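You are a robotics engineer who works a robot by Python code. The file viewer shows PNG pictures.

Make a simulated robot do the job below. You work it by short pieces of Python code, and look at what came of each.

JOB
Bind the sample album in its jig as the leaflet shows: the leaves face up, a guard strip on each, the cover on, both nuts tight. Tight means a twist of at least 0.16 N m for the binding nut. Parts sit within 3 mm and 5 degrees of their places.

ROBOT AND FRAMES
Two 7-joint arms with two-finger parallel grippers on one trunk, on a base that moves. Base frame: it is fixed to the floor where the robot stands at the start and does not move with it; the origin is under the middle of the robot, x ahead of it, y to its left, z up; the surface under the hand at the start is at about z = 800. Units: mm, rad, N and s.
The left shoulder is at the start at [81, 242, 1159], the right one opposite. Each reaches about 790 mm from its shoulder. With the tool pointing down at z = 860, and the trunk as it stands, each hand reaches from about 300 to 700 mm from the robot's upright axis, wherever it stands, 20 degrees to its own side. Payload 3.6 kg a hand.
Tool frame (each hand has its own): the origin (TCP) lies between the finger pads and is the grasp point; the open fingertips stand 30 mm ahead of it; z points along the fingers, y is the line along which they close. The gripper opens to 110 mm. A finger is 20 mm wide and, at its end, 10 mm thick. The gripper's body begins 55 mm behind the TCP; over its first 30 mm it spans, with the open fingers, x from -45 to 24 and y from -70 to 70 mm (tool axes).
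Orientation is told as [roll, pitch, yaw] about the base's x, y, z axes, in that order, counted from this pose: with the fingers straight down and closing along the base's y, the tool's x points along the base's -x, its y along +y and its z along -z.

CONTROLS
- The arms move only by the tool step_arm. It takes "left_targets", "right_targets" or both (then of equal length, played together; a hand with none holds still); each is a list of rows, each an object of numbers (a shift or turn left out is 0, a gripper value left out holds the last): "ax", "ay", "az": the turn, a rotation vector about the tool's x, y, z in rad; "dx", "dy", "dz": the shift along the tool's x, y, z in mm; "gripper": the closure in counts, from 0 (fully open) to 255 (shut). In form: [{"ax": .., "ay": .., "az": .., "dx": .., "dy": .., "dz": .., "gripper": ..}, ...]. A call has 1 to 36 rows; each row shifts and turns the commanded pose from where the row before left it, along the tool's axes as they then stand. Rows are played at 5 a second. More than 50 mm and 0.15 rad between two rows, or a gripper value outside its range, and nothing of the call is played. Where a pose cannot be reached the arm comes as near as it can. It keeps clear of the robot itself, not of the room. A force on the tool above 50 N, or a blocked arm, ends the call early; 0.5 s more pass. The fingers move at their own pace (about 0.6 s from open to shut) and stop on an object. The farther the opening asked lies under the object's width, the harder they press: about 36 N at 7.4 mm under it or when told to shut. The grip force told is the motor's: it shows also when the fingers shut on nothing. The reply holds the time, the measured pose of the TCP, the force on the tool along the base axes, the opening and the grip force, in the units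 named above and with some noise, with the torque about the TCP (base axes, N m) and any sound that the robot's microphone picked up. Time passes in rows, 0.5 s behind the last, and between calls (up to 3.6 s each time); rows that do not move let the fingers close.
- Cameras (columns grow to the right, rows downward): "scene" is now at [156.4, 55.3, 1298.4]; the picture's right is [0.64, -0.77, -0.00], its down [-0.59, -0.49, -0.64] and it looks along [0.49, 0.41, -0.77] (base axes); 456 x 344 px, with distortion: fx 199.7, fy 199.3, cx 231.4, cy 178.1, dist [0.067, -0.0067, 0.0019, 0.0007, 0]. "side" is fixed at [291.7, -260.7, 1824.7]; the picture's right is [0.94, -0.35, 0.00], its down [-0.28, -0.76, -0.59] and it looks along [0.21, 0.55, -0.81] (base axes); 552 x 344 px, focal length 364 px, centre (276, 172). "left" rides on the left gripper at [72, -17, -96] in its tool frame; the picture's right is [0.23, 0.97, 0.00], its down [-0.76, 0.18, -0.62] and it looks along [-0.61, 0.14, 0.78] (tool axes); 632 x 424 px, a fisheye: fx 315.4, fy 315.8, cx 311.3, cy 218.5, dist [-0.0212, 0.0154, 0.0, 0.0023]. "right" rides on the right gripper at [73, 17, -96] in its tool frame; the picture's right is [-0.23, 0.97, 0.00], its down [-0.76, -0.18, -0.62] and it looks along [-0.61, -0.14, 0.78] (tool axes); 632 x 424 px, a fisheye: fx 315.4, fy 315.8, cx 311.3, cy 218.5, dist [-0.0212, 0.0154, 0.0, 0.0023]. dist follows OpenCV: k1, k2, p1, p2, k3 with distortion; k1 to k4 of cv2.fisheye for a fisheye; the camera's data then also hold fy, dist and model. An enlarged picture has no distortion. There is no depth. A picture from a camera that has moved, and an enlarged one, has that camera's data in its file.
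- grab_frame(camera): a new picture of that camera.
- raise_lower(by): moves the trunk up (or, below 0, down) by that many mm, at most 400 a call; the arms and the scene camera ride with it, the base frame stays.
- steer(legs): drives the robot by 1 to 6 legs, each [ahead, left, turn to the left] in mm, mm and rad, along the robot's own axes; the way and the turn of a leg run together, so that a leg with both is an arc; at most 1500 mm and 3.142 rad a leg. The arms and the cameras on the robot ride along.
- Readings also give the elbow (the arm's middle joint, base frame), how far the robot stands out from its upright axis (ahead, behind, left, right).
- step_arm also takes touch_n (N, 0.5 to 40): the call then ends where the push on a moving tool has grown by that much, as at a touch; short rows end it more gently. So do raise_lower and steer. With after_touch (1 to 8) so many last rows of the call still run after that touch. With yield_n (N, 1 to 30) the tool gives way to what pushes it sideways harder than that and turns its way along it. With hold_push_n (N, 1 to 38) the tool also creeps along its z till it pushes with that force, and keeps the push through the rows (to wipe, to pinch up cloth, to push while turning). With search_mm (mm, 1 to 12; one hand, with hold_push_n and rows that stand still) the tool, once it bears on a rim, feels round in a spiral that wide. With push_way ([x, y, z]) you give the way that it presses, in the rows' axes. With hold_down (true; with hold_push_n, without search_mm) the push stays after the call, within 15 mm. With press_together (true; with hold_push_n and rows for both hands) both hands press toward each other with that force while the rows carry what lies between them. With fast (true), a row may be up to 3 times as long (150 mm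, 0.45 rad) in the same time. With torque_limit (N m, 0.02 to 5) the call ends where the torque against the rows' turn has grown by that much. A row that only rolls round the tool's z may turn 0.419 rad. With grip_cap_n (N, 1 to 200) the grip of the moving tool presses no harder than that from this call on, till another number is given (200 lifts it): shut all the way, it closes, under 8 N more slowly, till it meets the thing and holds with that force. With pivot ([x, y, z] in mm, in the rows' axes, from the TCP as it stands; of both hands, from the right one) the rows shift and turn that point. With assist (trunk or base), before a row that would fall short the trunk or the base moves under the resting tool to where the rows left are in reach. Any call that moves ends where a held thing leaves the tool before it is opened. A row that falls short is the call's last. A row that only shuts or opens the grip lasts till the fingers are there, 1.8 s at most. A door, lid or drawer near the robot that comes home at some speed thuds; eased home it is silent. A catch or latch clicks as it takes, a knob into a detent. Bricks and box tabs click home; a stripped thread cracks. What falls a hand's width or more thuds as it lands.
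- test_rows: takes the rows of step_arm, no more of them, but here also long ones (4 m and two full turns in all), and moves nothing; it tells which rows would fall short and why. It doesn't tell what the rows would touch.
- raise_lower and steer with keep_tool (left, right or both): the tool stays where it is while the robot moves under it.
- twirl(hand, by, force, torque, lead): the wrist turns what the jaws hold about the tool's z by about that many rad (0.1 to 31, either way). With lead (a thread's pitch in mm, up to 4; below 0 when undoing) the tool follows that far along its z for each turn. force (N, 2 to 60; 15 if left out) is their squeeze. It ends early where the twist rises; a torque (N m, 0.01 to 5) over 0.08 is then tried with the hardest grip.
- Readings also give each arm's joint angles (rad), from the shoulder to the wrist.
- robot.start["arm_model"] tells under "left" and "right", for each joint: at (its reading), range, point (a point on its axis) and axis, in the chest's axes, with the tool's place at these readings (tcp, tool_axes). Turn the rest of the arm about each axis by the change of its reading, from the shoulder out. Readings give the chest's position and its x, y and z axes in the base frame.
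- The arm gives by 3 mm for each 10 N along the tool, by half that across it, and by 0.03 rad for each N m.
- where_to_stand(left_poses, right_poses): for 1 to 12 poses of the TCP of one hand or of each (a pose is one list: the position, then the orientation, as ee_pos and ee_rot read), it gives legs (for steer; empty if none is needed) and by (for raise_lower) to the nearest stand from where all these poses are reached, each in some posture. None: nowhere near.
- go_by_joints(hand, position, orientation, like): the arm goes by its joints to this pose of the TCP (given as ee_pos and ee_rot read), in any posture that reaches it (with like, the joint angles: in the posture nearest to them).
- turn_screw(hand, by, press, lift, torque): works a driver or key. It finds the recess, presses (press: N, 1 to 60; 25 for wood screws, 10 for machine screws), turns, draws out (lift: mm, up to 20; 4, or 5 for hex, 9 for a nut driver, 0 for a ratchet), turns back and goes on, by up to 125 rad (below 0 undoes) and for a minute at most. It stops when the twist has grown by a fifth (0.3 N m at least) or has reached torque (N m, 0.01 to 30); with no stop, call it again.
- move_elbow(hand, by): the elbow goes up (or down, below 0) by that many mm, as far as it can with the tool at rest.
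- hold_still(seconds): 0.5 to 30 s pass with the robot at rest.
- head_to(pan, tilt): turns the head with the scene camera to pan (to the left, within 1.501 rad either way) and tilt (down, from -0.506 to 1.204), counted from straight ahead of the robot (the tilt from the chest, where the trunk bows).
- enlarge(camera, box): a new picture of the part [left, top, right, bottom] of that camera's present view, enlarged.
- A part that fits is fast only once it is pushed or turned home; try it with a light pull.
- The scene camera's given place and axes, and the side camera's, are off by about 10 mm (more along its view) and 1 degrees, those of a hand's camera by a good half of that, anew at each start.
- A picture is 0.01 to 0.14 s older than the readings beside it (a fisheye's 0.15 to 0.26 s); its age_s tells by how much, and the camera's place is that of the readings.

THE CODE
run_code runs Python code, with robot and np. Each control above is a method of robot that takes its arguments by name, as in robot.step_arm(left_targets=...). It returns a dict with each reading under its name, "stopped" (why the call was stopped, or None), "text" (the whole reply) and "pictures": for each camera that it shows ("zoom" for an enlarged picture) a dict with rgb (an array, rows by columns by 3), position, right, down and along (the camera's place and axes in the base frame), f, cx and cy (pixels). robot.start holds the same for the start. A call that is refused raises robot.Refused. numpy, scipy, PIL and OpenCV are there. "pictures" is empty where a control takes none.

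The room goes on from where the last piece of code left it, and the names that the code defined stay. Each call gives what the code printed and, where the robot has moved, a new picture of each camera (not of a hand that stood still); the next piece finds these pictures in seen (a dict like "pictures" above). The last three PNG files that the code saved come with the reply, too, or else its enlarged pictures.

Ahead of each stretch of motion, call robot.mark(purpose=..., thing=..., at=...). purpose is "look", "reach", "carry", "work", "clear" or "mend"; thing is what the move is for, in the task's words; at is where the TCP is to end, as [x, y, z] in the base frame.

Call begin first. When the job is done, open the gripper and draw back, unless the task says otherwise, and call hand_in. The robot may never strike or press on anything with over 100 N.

Request:
begin()

```text
The code runs in /workdir/runs/start0.
t: 0.0
left_ee_pos: [89.7, 598.8, 1085.6]
left_ee_rot: [0.001, -0.001, 0.001]
left_ft_force: [-0.5, -0.5, 0.0]
left_torque: [0.01, 0.03, -0.01]
left_finger_gap: 109.9
left_finger_force: 0.0
left_joint angles: [1.972, 0.567, 1.189, 1.995, 0.553, 2.128, -0.213]
left_elbow: [318.5, 432.9, 1225.6]
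right_ee_pos: [342.8, 61.2, 1042.6]
right_ee_rot: [-0.001, 0.002, 0.0]
right_ft_force: [0.1, 0.0, 0.2]
right_torque: [0.0, -0.02, -0.01]
right_finger_gap: 110.4
right_finger_force: 0.0
right_joint angles: [2.059, 0.04, -1.606, 1.857, -1.815, 1.761, -1.894]
right_elbow: [380.6, -227.1, 1255.0]
trunk travel left (down, up): [-275.0, 488.0]
robot x, y, heading: [0.4, 2.9, -0.002]
stands out: [446.0, 270.0, 668.0, 300.0]
chest position: [61.6, -0.2, 1161.2]
chest axes: [[0.9852, 0.0, -0.1712], [0.0, 1.0, -0.0002], [0.1712, 0.0002, 0.9852]]
head pan, tilt: [0.691, 0.88]
at 0 s; pictures: scene, right, left, side
```

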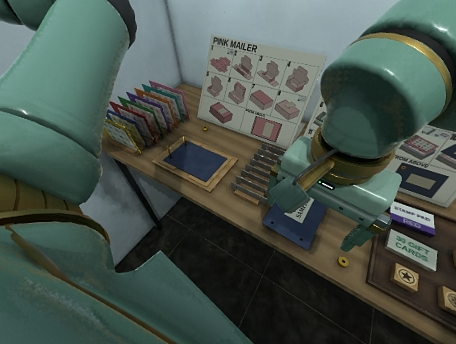

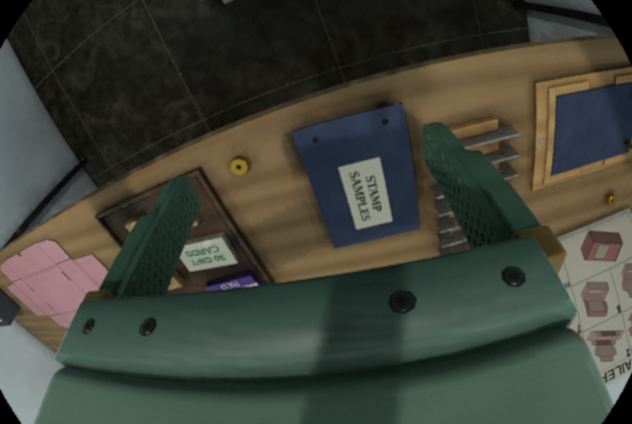

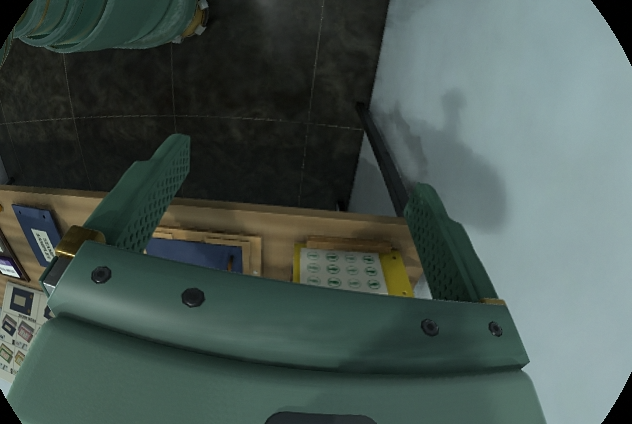

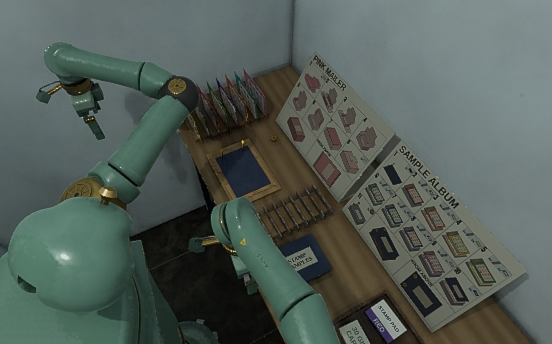

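```python
print(robot.start.keys())
for k,v in robot.start['pictures'].items(): print(k,{a:b for a,b in v.items() if a!='rgb'})
r=robot.enlarge(camera='side',box=[335,135,535,335])
print(r['text'])
r=robot.enlarge(camera='side',box=[175,60,295,160])
r=robot.enlarge(camera='side',box=[200,125,345,260])
```

```text
dict_keys(['stopped', 'text', 't', 'left_ee_pos', 'left_ee_rot', 'left_ft_force', 'left_torque', 'left_finger_gap', 'left_finger_force', 'left_joint angles', 'left_elbow', 'right_ee_pos', 'right_ee_rot', 'right_ft_force', 'right_torque', 'right_finger_gap', 'right_finger_force', 'right_joint angles', 'right_elbow', 'trunk travel left (down, up)', 'robot x, y, heading', 'stands out', 'chest position', 'chest axes', 'head pan, tilt', 'pictures', 'arm_model'])
scene {'position': array([ 156.4,   55.3, 1298.4]), 'right': array([ 6.369e-01, -7.709e-01, -1.000e-04]), 'down': array([-0.5946, -0.4911, -0.6367]), 'along': array([ 0.4908,  0.4056, -0.7711]), 'f': 199.7, 'cx': 231.4, 'cy': 178.1, 'fy': 199.3, 'dist': array([ 0.067 , -0.0067,  0.0019,  0.0007,  0.    ]), 'model': 'radial', 'age_s': 0.046}
right {'position': array([ 269.5,   78.4, 1136.9]), 'right': array([ 2.274e-01,  9.738e-01, -7.000e-04]), 'down': array([ 0.7625, -0.1776,  0.6221]), 'along': array([ 0.6057, -0.1419, -0.783 ]), 'f': 315.4, 'cx': 311.3, 'cy': 218.5, 'fy': 315.8, 'dist': array([-0.0212,  0.0154,  0.    ,  0.0023]), 'model': 'fisheye', 'age_s': 0.21}
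left {'position': array([  16.2,  578.9, 1180.4]), 'right': array([-2.287e-01,  9.734e-01,  9.000e-04]), 'down': array([0.7619, 0.1785, 0.6226]), 'along': array([ 0.6059,  0.1431, -0.7826]), 'f': 315.4, 'cx': 311.3, 'cy': 218.5, 'fy': 315.8, 'dist': array([-0.0212,  0.0154,  0.    ,  0.0023]), 'model': 'fisheye', 'age_s': 0.23}
side {'position': array([ 291.7, -260.7, 1824.7]), 'right': array([ 0.936 , -0.3521,  0.    ]), 'down': array([-0.285 , -0.7576, -0.5872]), 'along': array([ 0.2068,  0.5496, -0.8094]), 'f': 364.2, 'cx': 276.0, 'cy': 172.0, 'age_s': 0.066}
1.72 times; it has an f, cx and cy of its own
at 0 s; pictures: 002_zoom.png, 003_zoom.png, 004_zoom.png
```

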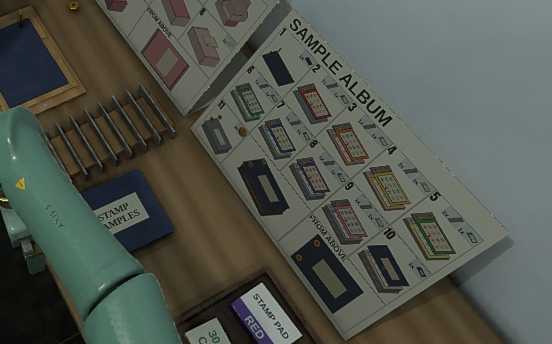

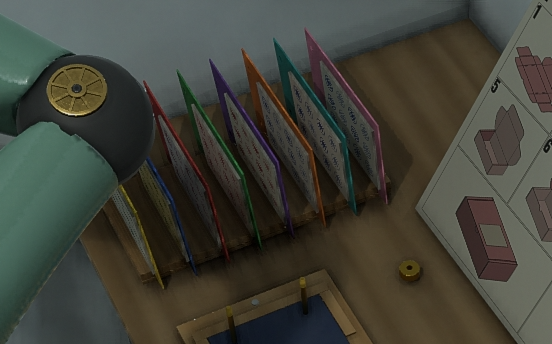

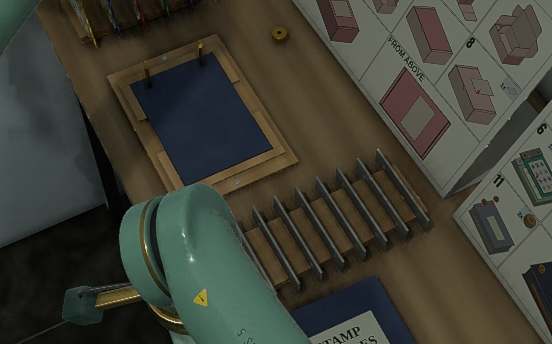

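```python
import cv2
from PIL import Image
def save(name,a): Image.fromarray(np.ascontiguousarray(a)).save(name)
def zoom(cam,box):
    r=robot.enlarge(camera=cam,box=[float(b) for b in box]); return r['pictures']['zoom']
def ray(p,u,v):
    u=np.asarray(u,float);v=np.asarray(v,float)
    fx=p['f'];fy=p.get('fy',fx)
    m=p.get('model',None)
    pts=np.stack([u,v],-1).reshape(-1,1,2)
    K=np.array([[fx,0,p['cx']],[0,fy,p['cy']],[0,0,1.]])
    if m=='fisheye': n=cv2.fisheye.undistortPoints(pts,K,np.array(p['dist'],float))
    elif m=='radial': n=cv2.undistortPoints(pts,K,np.array(p['dist'],float))
    else: n=(pts-[p['cx'],p['cy']])/[fx,fy]
    n=n.reshape(-1,2)
    d=n[:,:1]*p['right']+n[:,1:]*p['down']+p['along']
    d/=np.linalg.norm(d,axis=1,keepdims=True)
    return d[0] if u.ndim==0 else d
def hit(p,u,v,z):
    d=ray(p,u,v); o=np.array(p['position'])
    t=(z-o[2])/d[...,2]
    return o+d*np.asarray(t)[...,None]
def proj(p,X):
    X=np.asarray(X,float); sh=X.shape[:-1]; X=X.reshape(-1,3)-p['position']
    c=np.stack([X@p['right'],X@p['down'],X@p['along']],-1)
    fx=p['f'];fy=p.get('fy',fx); m=p.get('model',None)
    if m=='fisheye':
        r=np.hypot(c[:,0],c[:,1]); th=np.arctan2(r,c[:,2]); k=p['dist']
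        td=th*(1+k[0]*th**2+k[1]*th**4+k[2]*th**6+k[3]*th**8)
        n=c[:,:2]*(td/np.maximum(r,1e-9))[:,None]
    else:
        n=c[:,:2]/c[:,2:]
        if m=='radial':
            k1,k2,p1,p2,k3=p['dist']; x,y=n.T; r2=x*x+y*y; s=1+k1*r2+k2*r2**2+k3*r2**3
            n=np.stack([x*s+2*p1*x*y+p2*(r2+2*x*x),y*s+p1*(r2+2*y*y)+2*p2*x*y],-1)
    return (n*[fx,fy]+[p['cx'],p['cy']]).reshape(sh+(2,))
def tri(obs):
    A=np.zeros((3,3));b=np.zeros(3)
    for p,u,v in obs:
        d=ray(p,u,v);M=np.eye(3)-np.outer(d,d);A+=M;b+=M@p['position']
    X=np.linalg.solve(A,b)
    res=[np.linalg.norm(np.cross(ray(p,u,v),X-p['position'])) for p,u,v in obs]
    return X,res
def warp(p,X):
    uv=proj(p,X).astype(np.float32)
    im=cv2.remap(p['rgb'],uv[...,0],uv[...,1],cv2.INTER_CUBIC)
    h,w=p['rgb'].shape[:2]
    m=(uv[...,0]>1)&(uv[...,0]<w-2)&(uv[...,1]>1)&(uv[...,1]<h-2)
    return im,m
side=robot.start['pictures']['side']
# mosaic
def mosaic(cam,base,box,S=6,tw=92,th=57):
    x0,y0,x1,y1=box
    U,V=np.meshgrid(np.arange(x0,x1,1/S),np.arange(y0,y1,1/S))
    D=ray(base,U.ravel(),V.ravel()).reshape(U.shape+(3,))
    X=base['position']+D*1000
    out=np.zeros(U.shape+(3,),np.uint8)
    H,W=base['rgb'].shape[:2]
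    for y in np.arange(y0,y1,th-6):
        for x in np.arange(x0,x1,tw-6):
            xx=min(x-2,W-tw);yy=min(y-2,H-th)
            z=zoom(cam,[max(xx,0),max(yy,0),max(xx,0)+tw,max(yy,0)+th])
            im,m=warp(z,X); out[m]=im[m]
    return out
M=mosaic('side',side,[335,135,535,335])
z0=zoom('side',[335,135,535,335])
# corners of leaflet in z0
cs=np.array([[284,2],[514,243],[345,340],[190,124]],float)
uv=proj(side,side['position']+1000*ray(z0,cs[:,0],cs[:,1]))
src=((uv-[335,135])*6).astype(np.float32)
Hh=cv2.getPerspectiveTransform(src,np.float32([[0,0],[1400,0],[1400,1000],[0,1000]]))
L=cv2.warpPerspective(M,Hh,(1400,1000),flags=cv2.INTER_CUBIC)
L=np.clip(L.astype(float)*1.8,0,255).astype(np.uint8)
save('leaflet.png',L)
```

```text
at 0 s; pictures: leaflet.png
```

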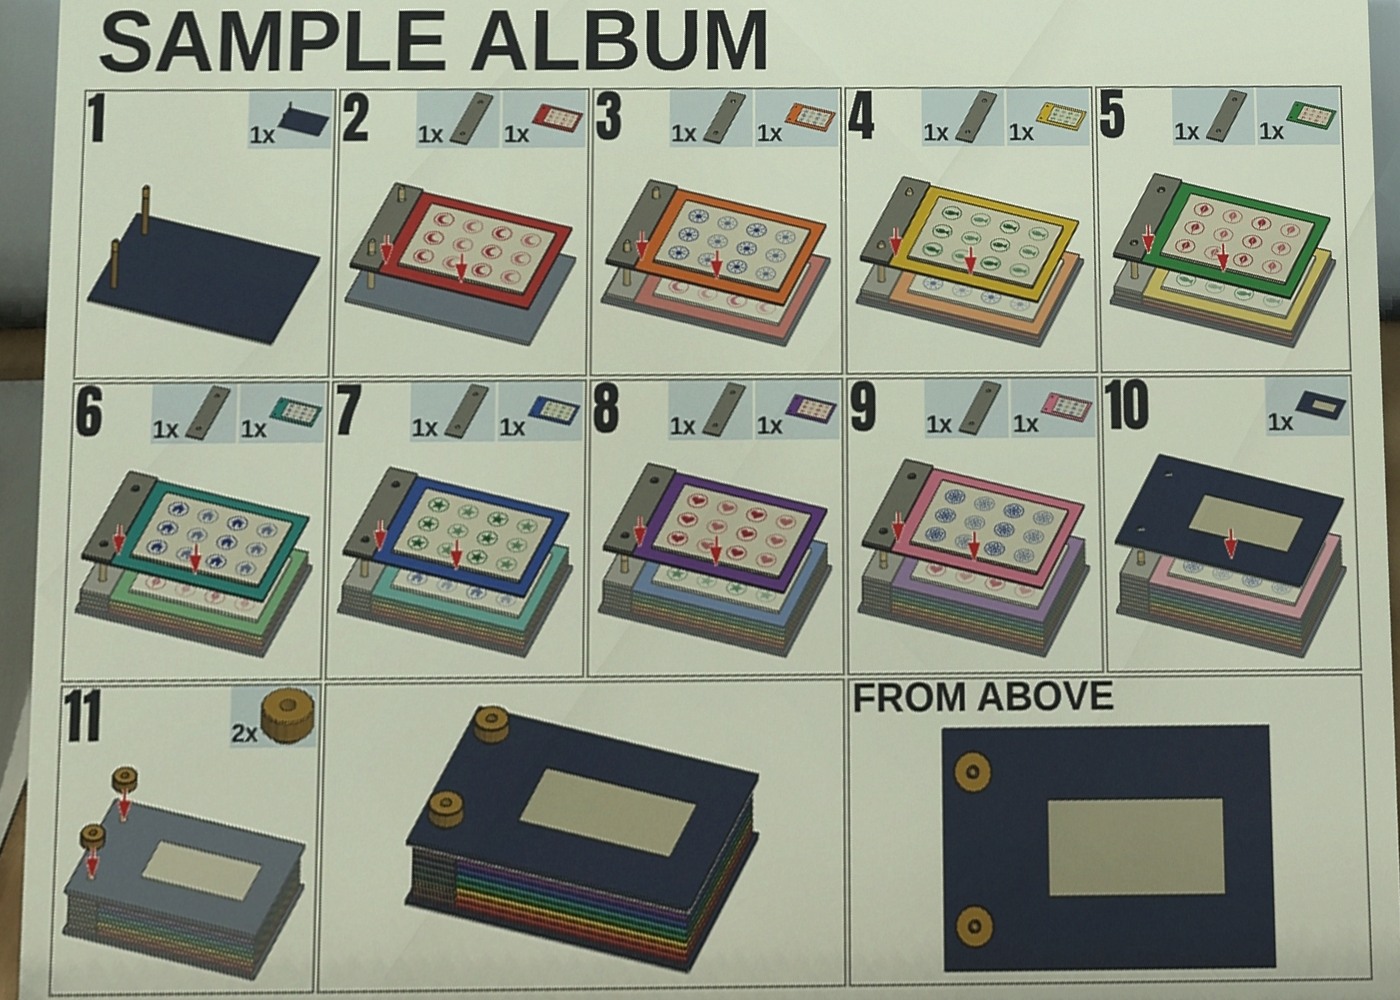

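```python
S0={k:v for k,v in robot.start['pictures'].items()}
def bright(a,g=0.7): return (255*(a/255.)**g).astype(np.uint8)
Ms=mosaic('side',side,[165,55,365,305])
save('side_m.png',bright(Ms))
zs1=zoom('scene',[95,70,195,165]); 
zs2=zoom('scene',[145,115,245,200]);
zs3=zoom('scene',[220,135,360,275]);
save('sc.png',bright(np.vstack([np.hstack([zs1['rgb'],zs2['rgb']]),np.hstack([zs3['rgb'],zoom('scene',[220,135,300,210])['rgb']])])))
print({a:b for a,b in zs1.items() if a!='rgb'})
print(robot.start['arm_model'])
```

```text
{'position': array([ 156.4,   55.3, 1298.4]), 'right': array([ 6.369e-01, -7.709e-01, -1.000e-04]), 'down': array([-0.5946, -0.4911, -0.6367]), 'along': array([ 0.4908,  0.4056, -0.7711]), 'f': 741.0, 'cx': 540.6, 'cy': 394.9, 'age_s': 0.046}
{'left': {'at': [1.97275, 0.56741, 1.18874, 1.99509, 0.55379, 2.12825, -0.21223], 'range': [[-1.15192, 2.96706], [-0.40143, 2.56563], [-2.56563, 2.56563], [0.03491, 2.51327], [-2.86234, 2.86234], [-2.86234, 2.86234], [-3.00197, 3.00197]], 'point': [[19.4, 173.4, 0.2], [19.4, 241.4, 0.3], [92.0, 291.7, 31.2], [243.9, 431.9, 107.7], [177.0, 500.9, 118.1], [6.5, 597.2, 117.9], [15.9, 597.4, 63.7]], 'axis': [[0.0, -1.0, -0.0002], [-0.3917, -0.0002, 0.9201], [-0.7759, -0.5373, -0.3305], [-0.1791, -0.3146, 0.9322], [0.8706, -0.4919, 0.0013], [0.0949, -0.8475, 0.5222], [-0.1709, -0.0022, 0.9853]], 'slides': [False, False, False, False, False, False, False], 'tcp': [38.9, 597.6, -69.3], 'tool_axes': [[-0.9853, -0.0004, -0.1709], [-0.0008, 1.0, 0.002], [0.1709, 0.0022, -0.9853]]}, 'right': {'at': [2.05984, 0.04084, -1.6064, 1.85633, -1.81514, 1.76104, -1.89316], 'range': [[-1.15192, 2.96706], [-0.40143, 2.56563], [-2.56563, 2.56563], [0.03491, 2.51327], [-2.86234, 2.86234], [-2.86234, 2.86234], [-3.00197, 3.00197]], 'point':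 [[19.4, -174.0, 0.2], [19.4, -242.0, 0.1], [102.0, -245.8, 44.1], [296.1, -225.6, 146.4], [303.0, -129.2, 146.2], [264.2, 60.7, 118.0], [273.6, 60.7, 63.8]], 'axis': [[0.0, -1.0, -0.0002], [0.4703, 0.0002, -0.8825], [0.8818, -0.0408, 0.4699], [-0.4687, 0.0354, 0.8827], [-0.1978, 0.9696, -0.1439], [-0.7241, 0.2742, -0.6328], [0.1705, 0.0003, -0.9854]], 'slides': [False, False, False, False, False, False, False], 'tcp': [296.6, 60.7, -69.2], 'tool_axes': [[-0.9854, -0.0004, -0.1705], [-0.0004, 1.0, 0.0002], [0.1705, 0.0003, -0.9854]]}}
at 0 s; pictures: side_m.png, sc.png
```

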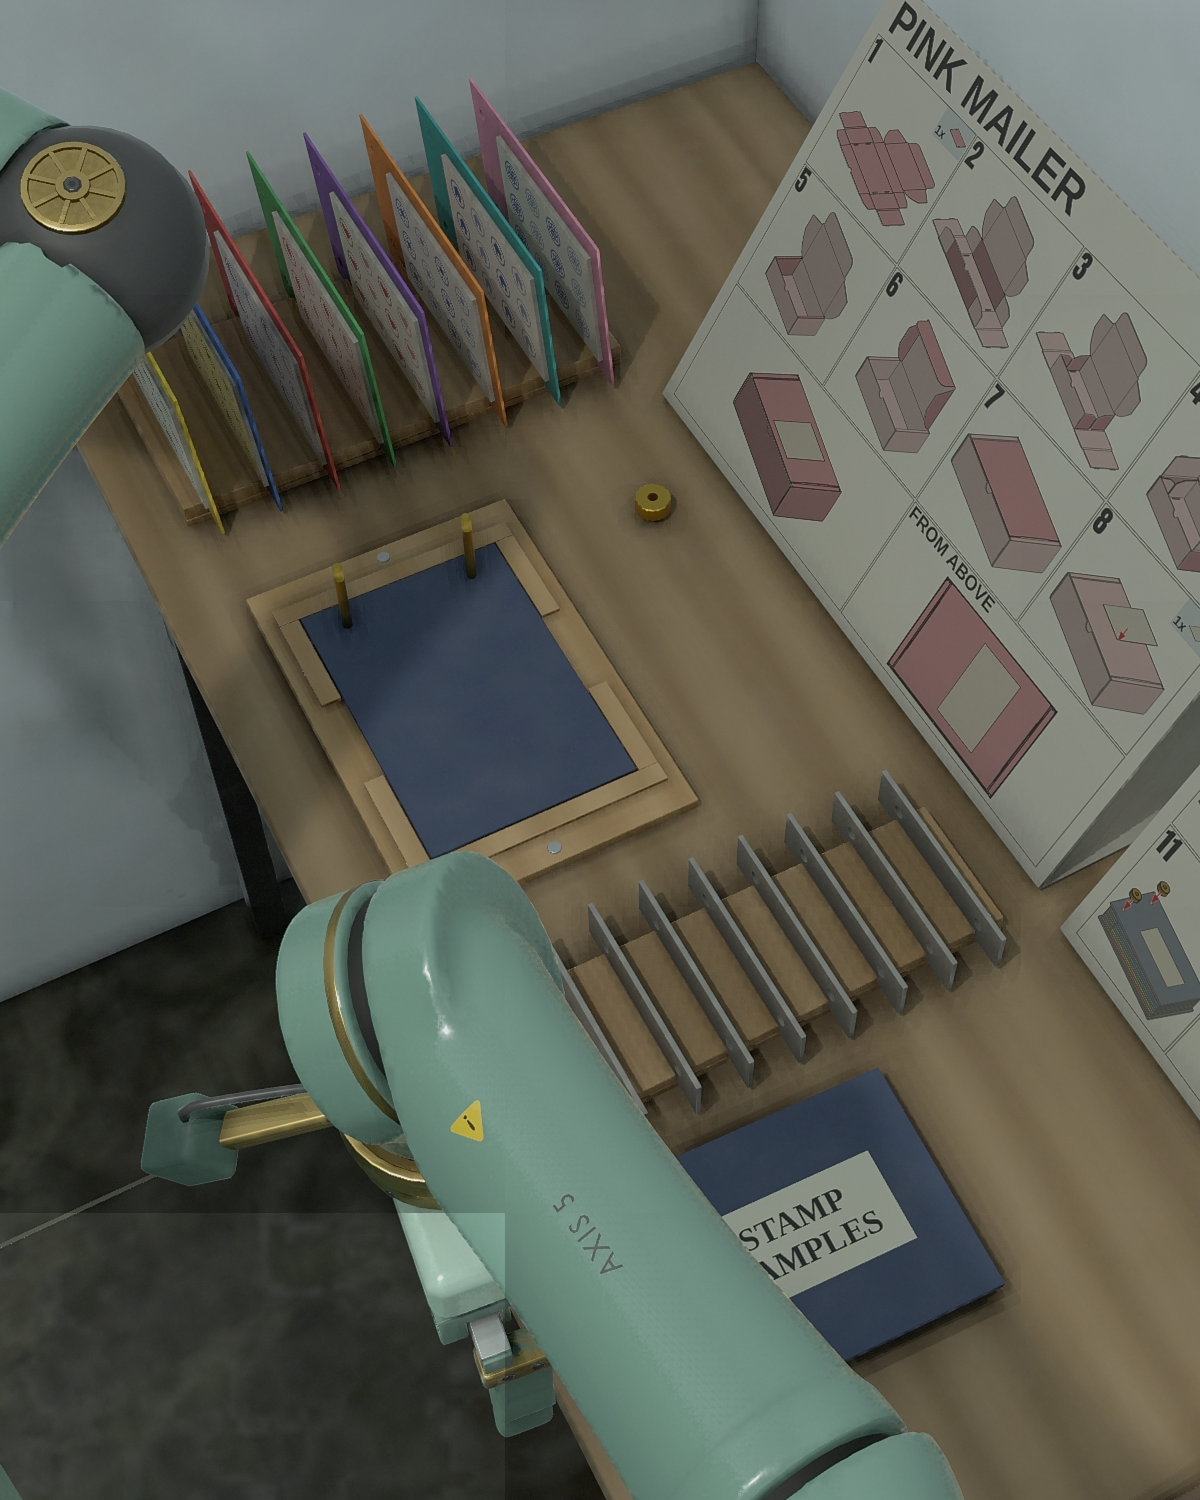

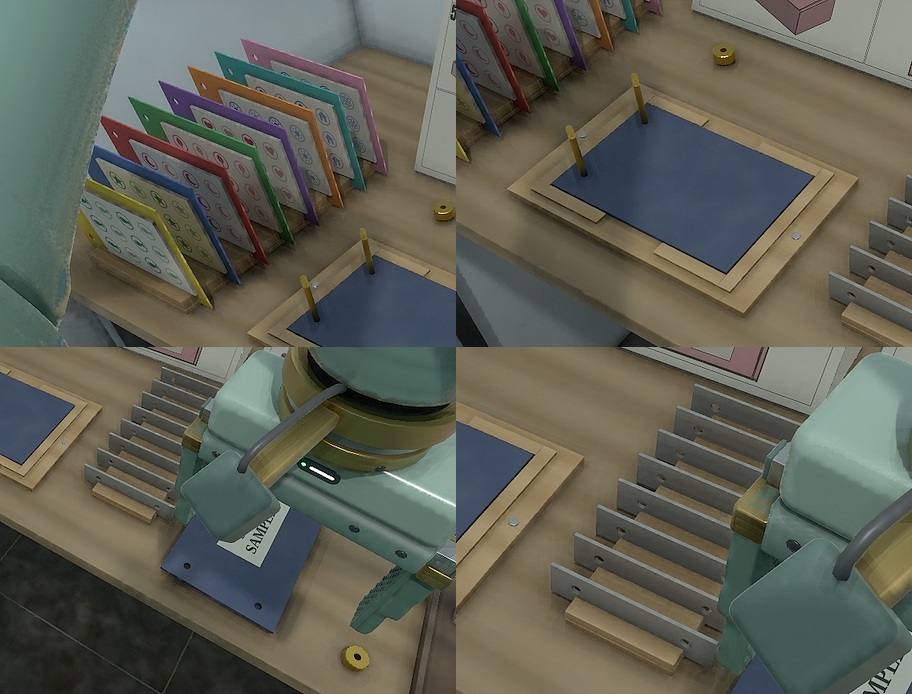

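```python
def pin(p,S=1):
    q={k:v for k,v in p.items() if k not in('dist','model','fy')}
    return q
zr1=zoom('right',[270,80,450,260]); zr2=zoom('right',[420,60,632,240]); zl1=zoom('left',[130,190,430,330])
for z in (zr1,zr2,zl1): print({a:b for a,b in z.items() if a!='rgb'}, z['rgb'].shape)
save('a.png',bright(zr1['rgb']));save('b.png',bright(zr2['rgb']));save('c.png',bright(zl1['rgb']))
```

```text
{'position': array([ 269.5,   78.4, 1136.9]), 'right': array([ 2.274e-01,  9.738e-01, -7.000e-04]), 'down': array([ 0.7625, -0.1776,  0.6221]), 'along': array([ 0.6057, -0.1419, -0.783 ]), 'f': 968.9, 'cx': 137.0, 'cy': 493.7, 'age_s': 0.21} (632, 632, 3)
{'position': array([ 269.5,   78.4, 1136.9]), 'right': array([ 2.274e-01,  9.738e-01, -7.000e-04]), 'down': array([ 0.7625, -0.1776,  0.6221]), 'along': array([ 0.6057, -0.1419, -0.783 ]), 'f': 280.4, 'cx': 30.4, 'cy': 601.3, 'age_s': 0.21} (632, 632, 3)
{'position': array([  16.2,  578.9, 1180.4]), 'right': array([-2.287e-01,  9.734e-01,  9.000e-04]), 'down': array([0.7619, 0.1785, 0.6226]), 'along': array([ 0.6059,  0.1431, -0.7826]), 'f': 572.7, 'cx': 393.6, 'cy': 224.4, 'age_s': 0.23} (632, 632, 3)
at 0 s; pictures: a.png, b.png, c.png
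```

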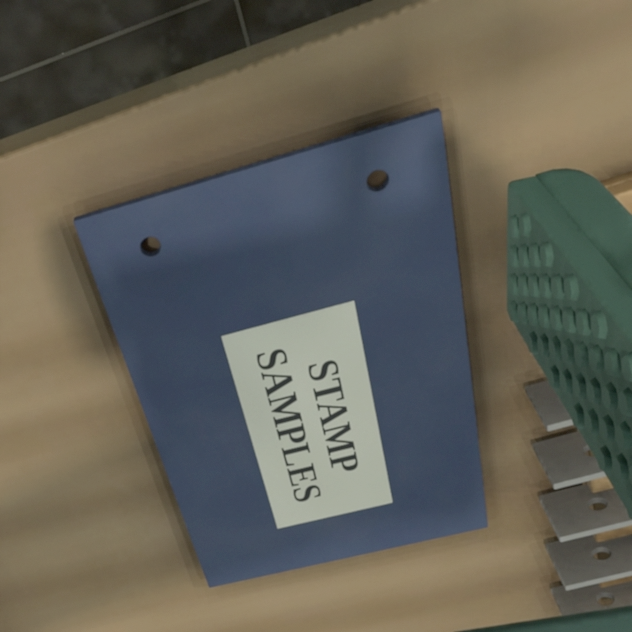

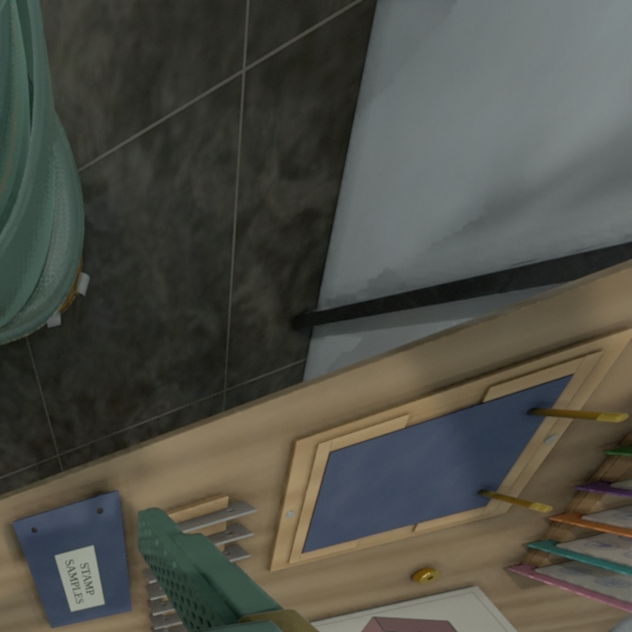

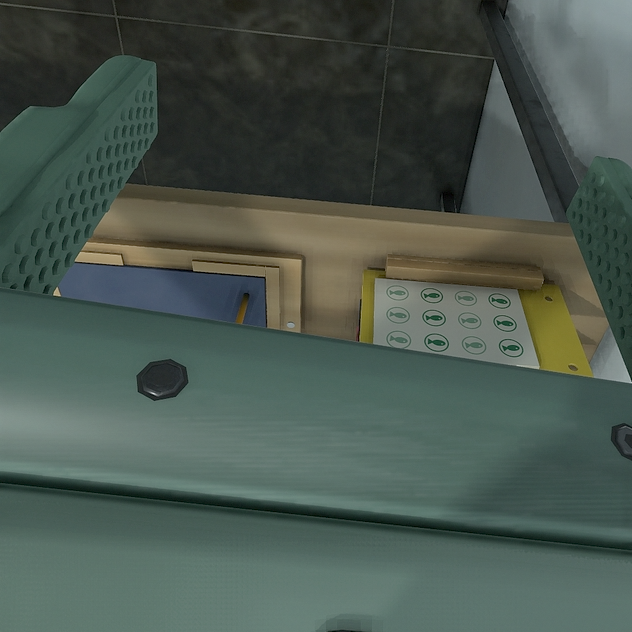

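```python
def frame(cam):
    return robot.grab_frame(camera=cam)['pictures'][cam]
def render(cam,X,base=None,S=6,fill=True):
    """sample the world points X (H,W,3) from enlarged tiles of the camera"""
    if base is None: base=frame(cam)
    H,W=base['rgb'].shape[:2]
    uv=proj(base,X)
    ok=(uv[...,0]>0)&(uv[...,0]<W)&(uv[...,1]>0)&(uv[...,1]<H)&(((X-base['position'])@base['along'])>0)
    out,_=warp(base,X); out[~ok]=0
    done=~ok
    tw,th=W/S,H/S
    if base.get('model')=='fisheye': tw=th=W/S*0.9
    if not ok.any(): return out
    x0,x1=uv[ok][:,0].min(),uv[ok][:,0].max(); y0,y1=uv[ok][:,1].min(),uv[ok][:,1].max()
    nx=int(np.ceil((x1-x0)/(tw-8)))or 1; ny=int(np.ceil((y1-y0)/(th-8)))or 1
    for j in range(ny):
        for i in range(nx):
            cx=x0+(i+.5)*(x1-x0)/nx; cy=y0+(j+.5)*(y1-y0)/ny
            l=np.clip(cx-tw/2,0,W-tw);t=np.clip(cy-th/2,0,H-th)
            need=(~done)&(uv[...,0]>=l)&(uv[...,0]<=l+tw)&(uv[...,1]>=t)&(uv[...,1]<=t+th)
            if not need.any(): continue
            z=zoom(cam,[l,t,l+tw,t+th])
            for k in('position','right','down','along'): z[k]=base[k]
            im,m=warp(z,X); m&=need; out[m]=im[m]; done|=m
    return out
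def topX(x0,x1,y0,y1,z,s):
    ys=np.arange(y1,y0,-1/s); xs=np.arange(x1,x0,-1/s)
    Y,Xx=np.meshgrid(ys,xs); return np.stack([Xx,Y,np.full_like(Y,z)],-1)
def gridtop(im,x0,x1,y0,y1,s,st=20,lines=False):
    im=im.copy()
    for y in range(int(np.ceil(y0/st))*st,int(y1)+1,st):
        u=int(round((y1-y)*s)); cv2.line(im,(u,0),(u,8),(255,255,0),1); cv2.putText(im,str(y),(u-12,20),0,0.35,(255,255,0),1)
        for x in range(int(np.ceil(x0/st))*st,int(x1)+1,st):
            v=int(round((x1-x)*s)); cv2.drawMarker(im,(u,v),(255,255,0),cv2.MARKER_CROSS,3,1)
    for x in range(int(np.ceil(x0/st))*st,int(x1)+1,st):
        v=int(round((x1-x)*s)); cv2.putText(im,str(x),(2,v+4),0,0.35,(255,255,0),1)
    return im
B=(300,700,-120,720)
X=topX(*B,800,1.8)
for c in('side','scene','right'):
    im=render(c,X,S0[c]); save(c+'_top.png',gridtop(bright(im),*B,1.8,st=40))
```

```text
at 0 s; pictures: side_top.png, scene_top.png, right_top.png
```

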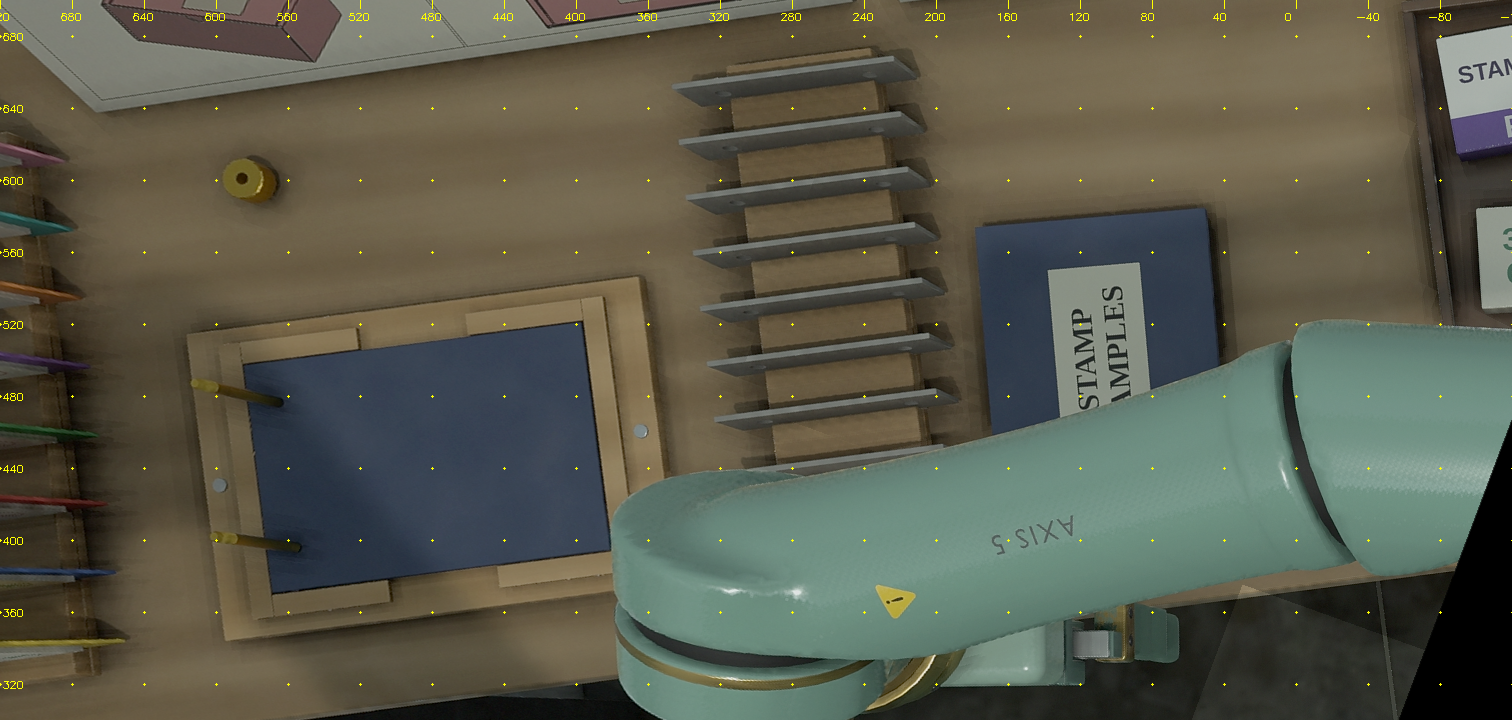

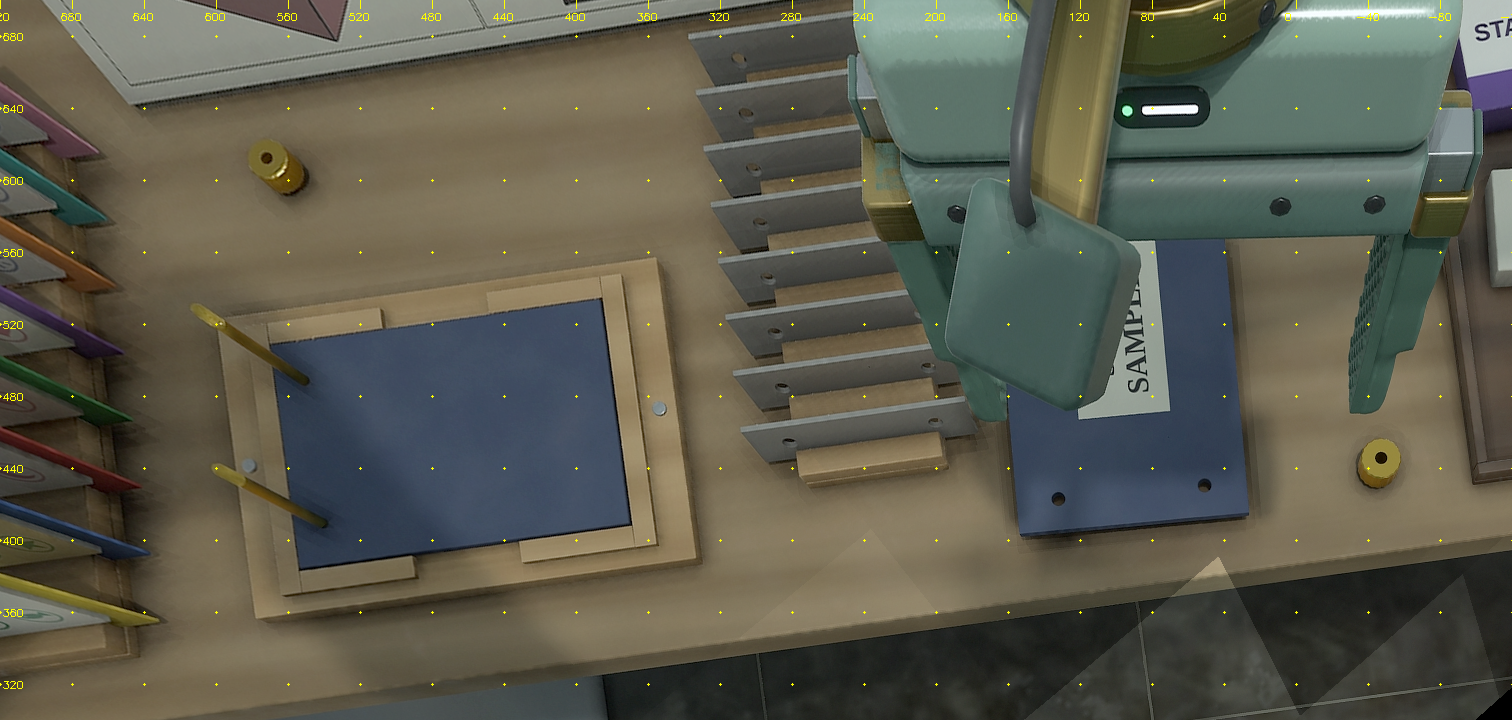

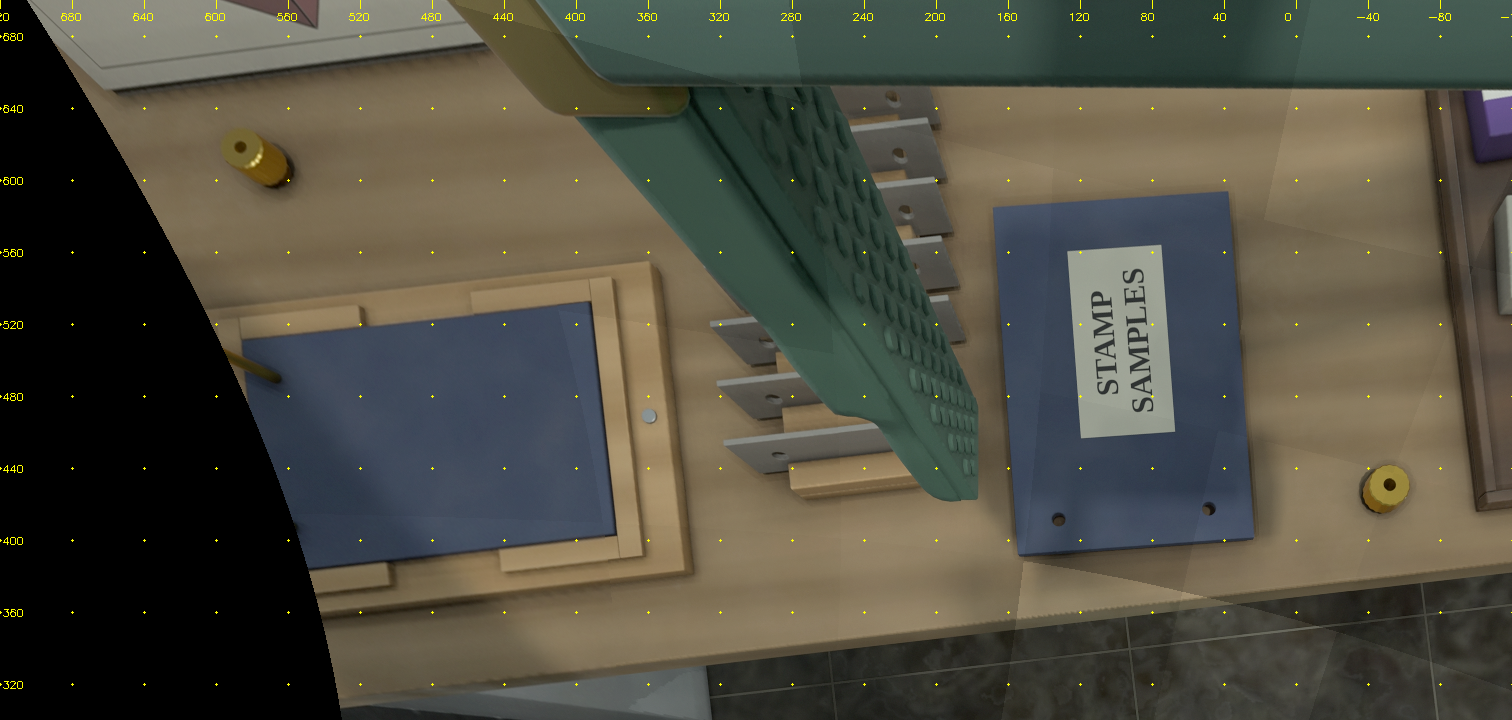

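```python
def viewX(p,T,half,n=700,up=(0,0,1),asp=1.0):
    T=np.array(T,float); a=T-p['position']; D=np.linalg.norm(a); a/=D
    r=np.cross(a,up); r/=np.linalg.norm(r); d=np.cross(a,r)
    w=int(n*asp); f=D*(n/2)/half
    U,V=np.meshgrid(np.arange(w)-w/2,np.arange(n)-n/2)
    X=p['position']+D*(a+U[...,None]/f*r+V[...,None]/f*d)
    return X,dict(position=np.array(p['position']),right=r,down=d,along=a,f=f,cx=w/2,cy=n/2)
def view(cam,T,half,n=700,base=None,up=(0,0,1),asp=1.0,S=6):
    if base is None: base=frame(cam)
    X,q=viewX(base,T,half,n,up,asp); q['rgb']=render(cam,X,base,S=S); return q
v1=view('left',[480,110,810],130,base=S0['left']); v2=view('scene',[430,100,810],100,base=S0['scene'])
save('a.png',bright(np.hstack([v1['rgb'],v2['rgb']])))
v3=view('left',[350,750,840],120,base=S0['left']); v4=view('scene',[450,750,860],170,base=S0['scene'])
save('b.png',bright(np.hstack([v3['rgb'],v4['rgb']])))
v5=view('side',[540,100,810],110,base=S0['side']); v6=view('side',[560,260,810],110,base=S0['side'])
save('c.png',bright(np.hstack([v5['rgb'],v6['rgb']])))
```

```text
at 0 s; pictures: a.png, b.png, c.png
```

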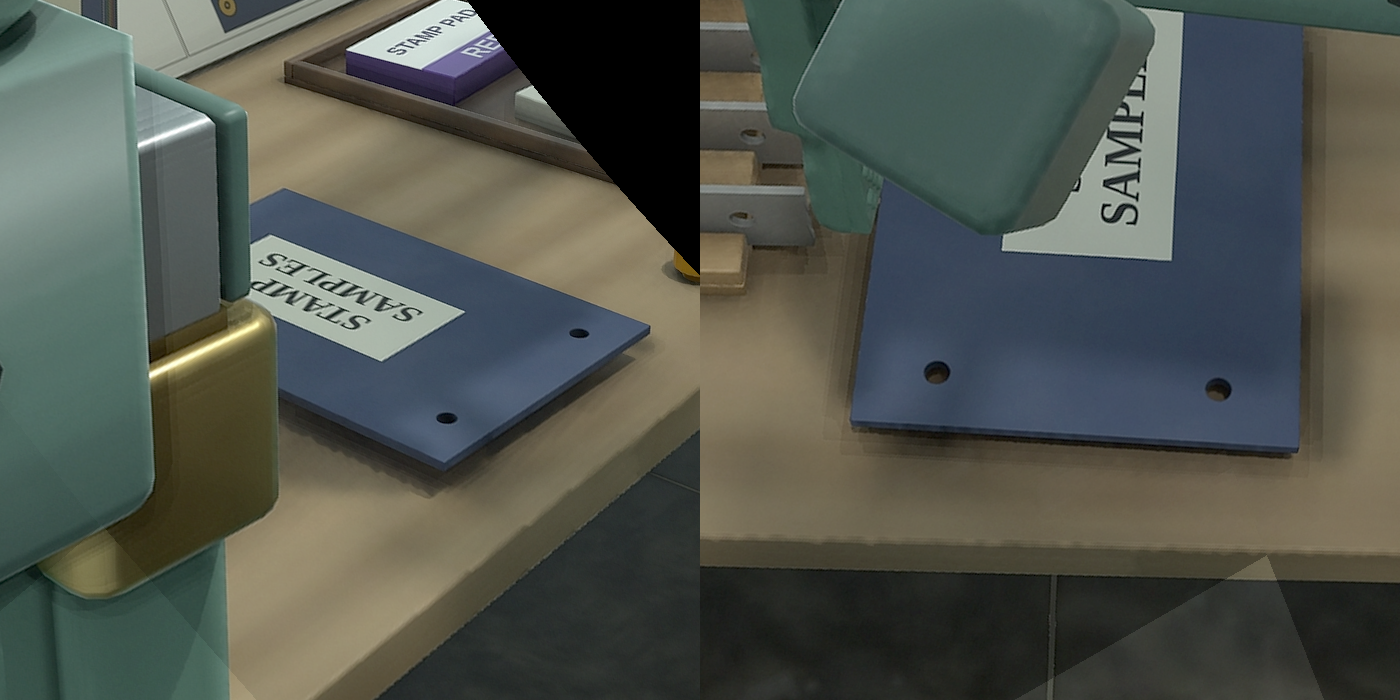

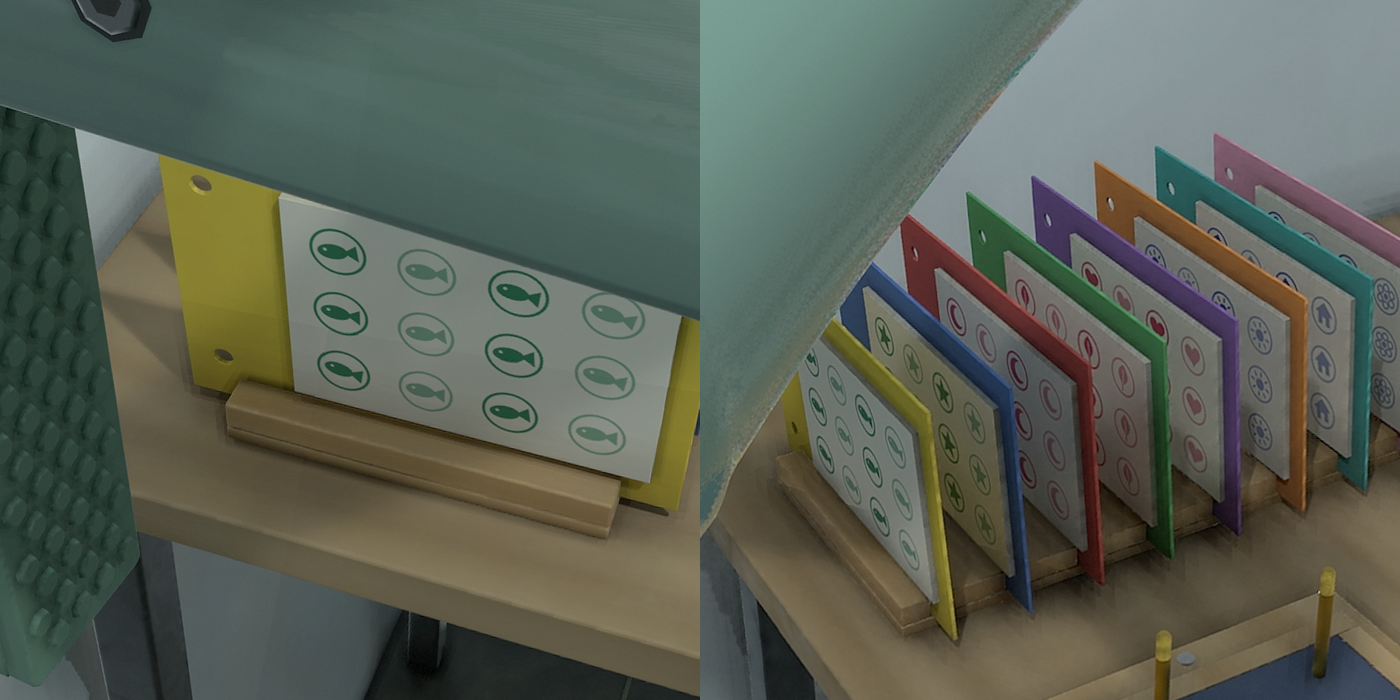

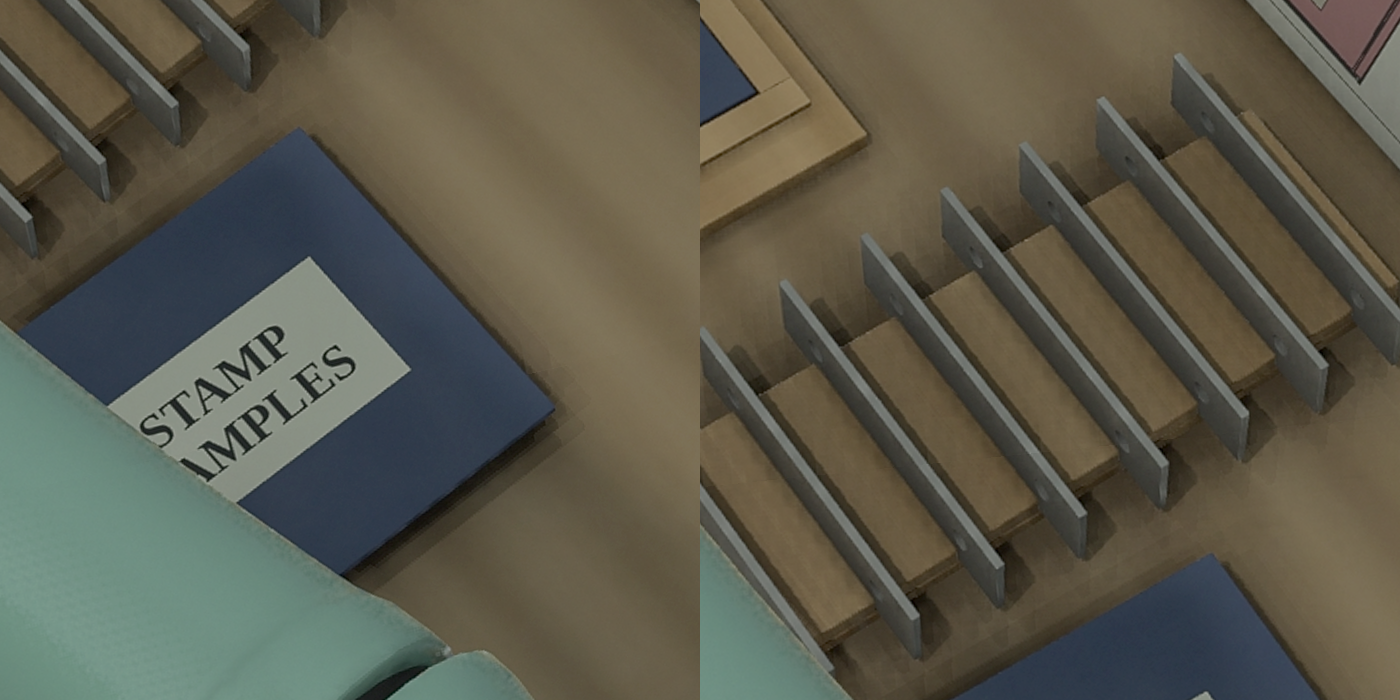

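```python
def pixgrid(im,st=100):
    im=im.copy(); h,w=im.shape[:2]
    for u in range(0,w,st):
        cv2.putText(im,str(u),(u+2,10),0,0.35,(255,255,0),1)
        for v in range(0,h,st): cv2.drawMarker(im,(u,v),(255,255,0),cv2.MARKER_CROSS,5,1)
    for v in range(st,h,st): cv2.putText(im,str(v),(2,v-2),0,0.35,(255,255,0),1)
    return im
VA={}
VA['side']=view('side',[480,580,840],215,n=1100,base=S0['side'],asp=1.25)
VA['scene']=view('scene',[470,560,840],190,n=1000,base=S0['scene'],asp=1.5)
VA['left']=view('left',[380,560,820],130,n=520,base=S0['left'],asp=2.9)
for k in VA: save(k+'A.png',bright(VA[k]['rgb']))
```

```text
at 0 s; pictures: sideA.png, sceneA.png, leftA.png
```

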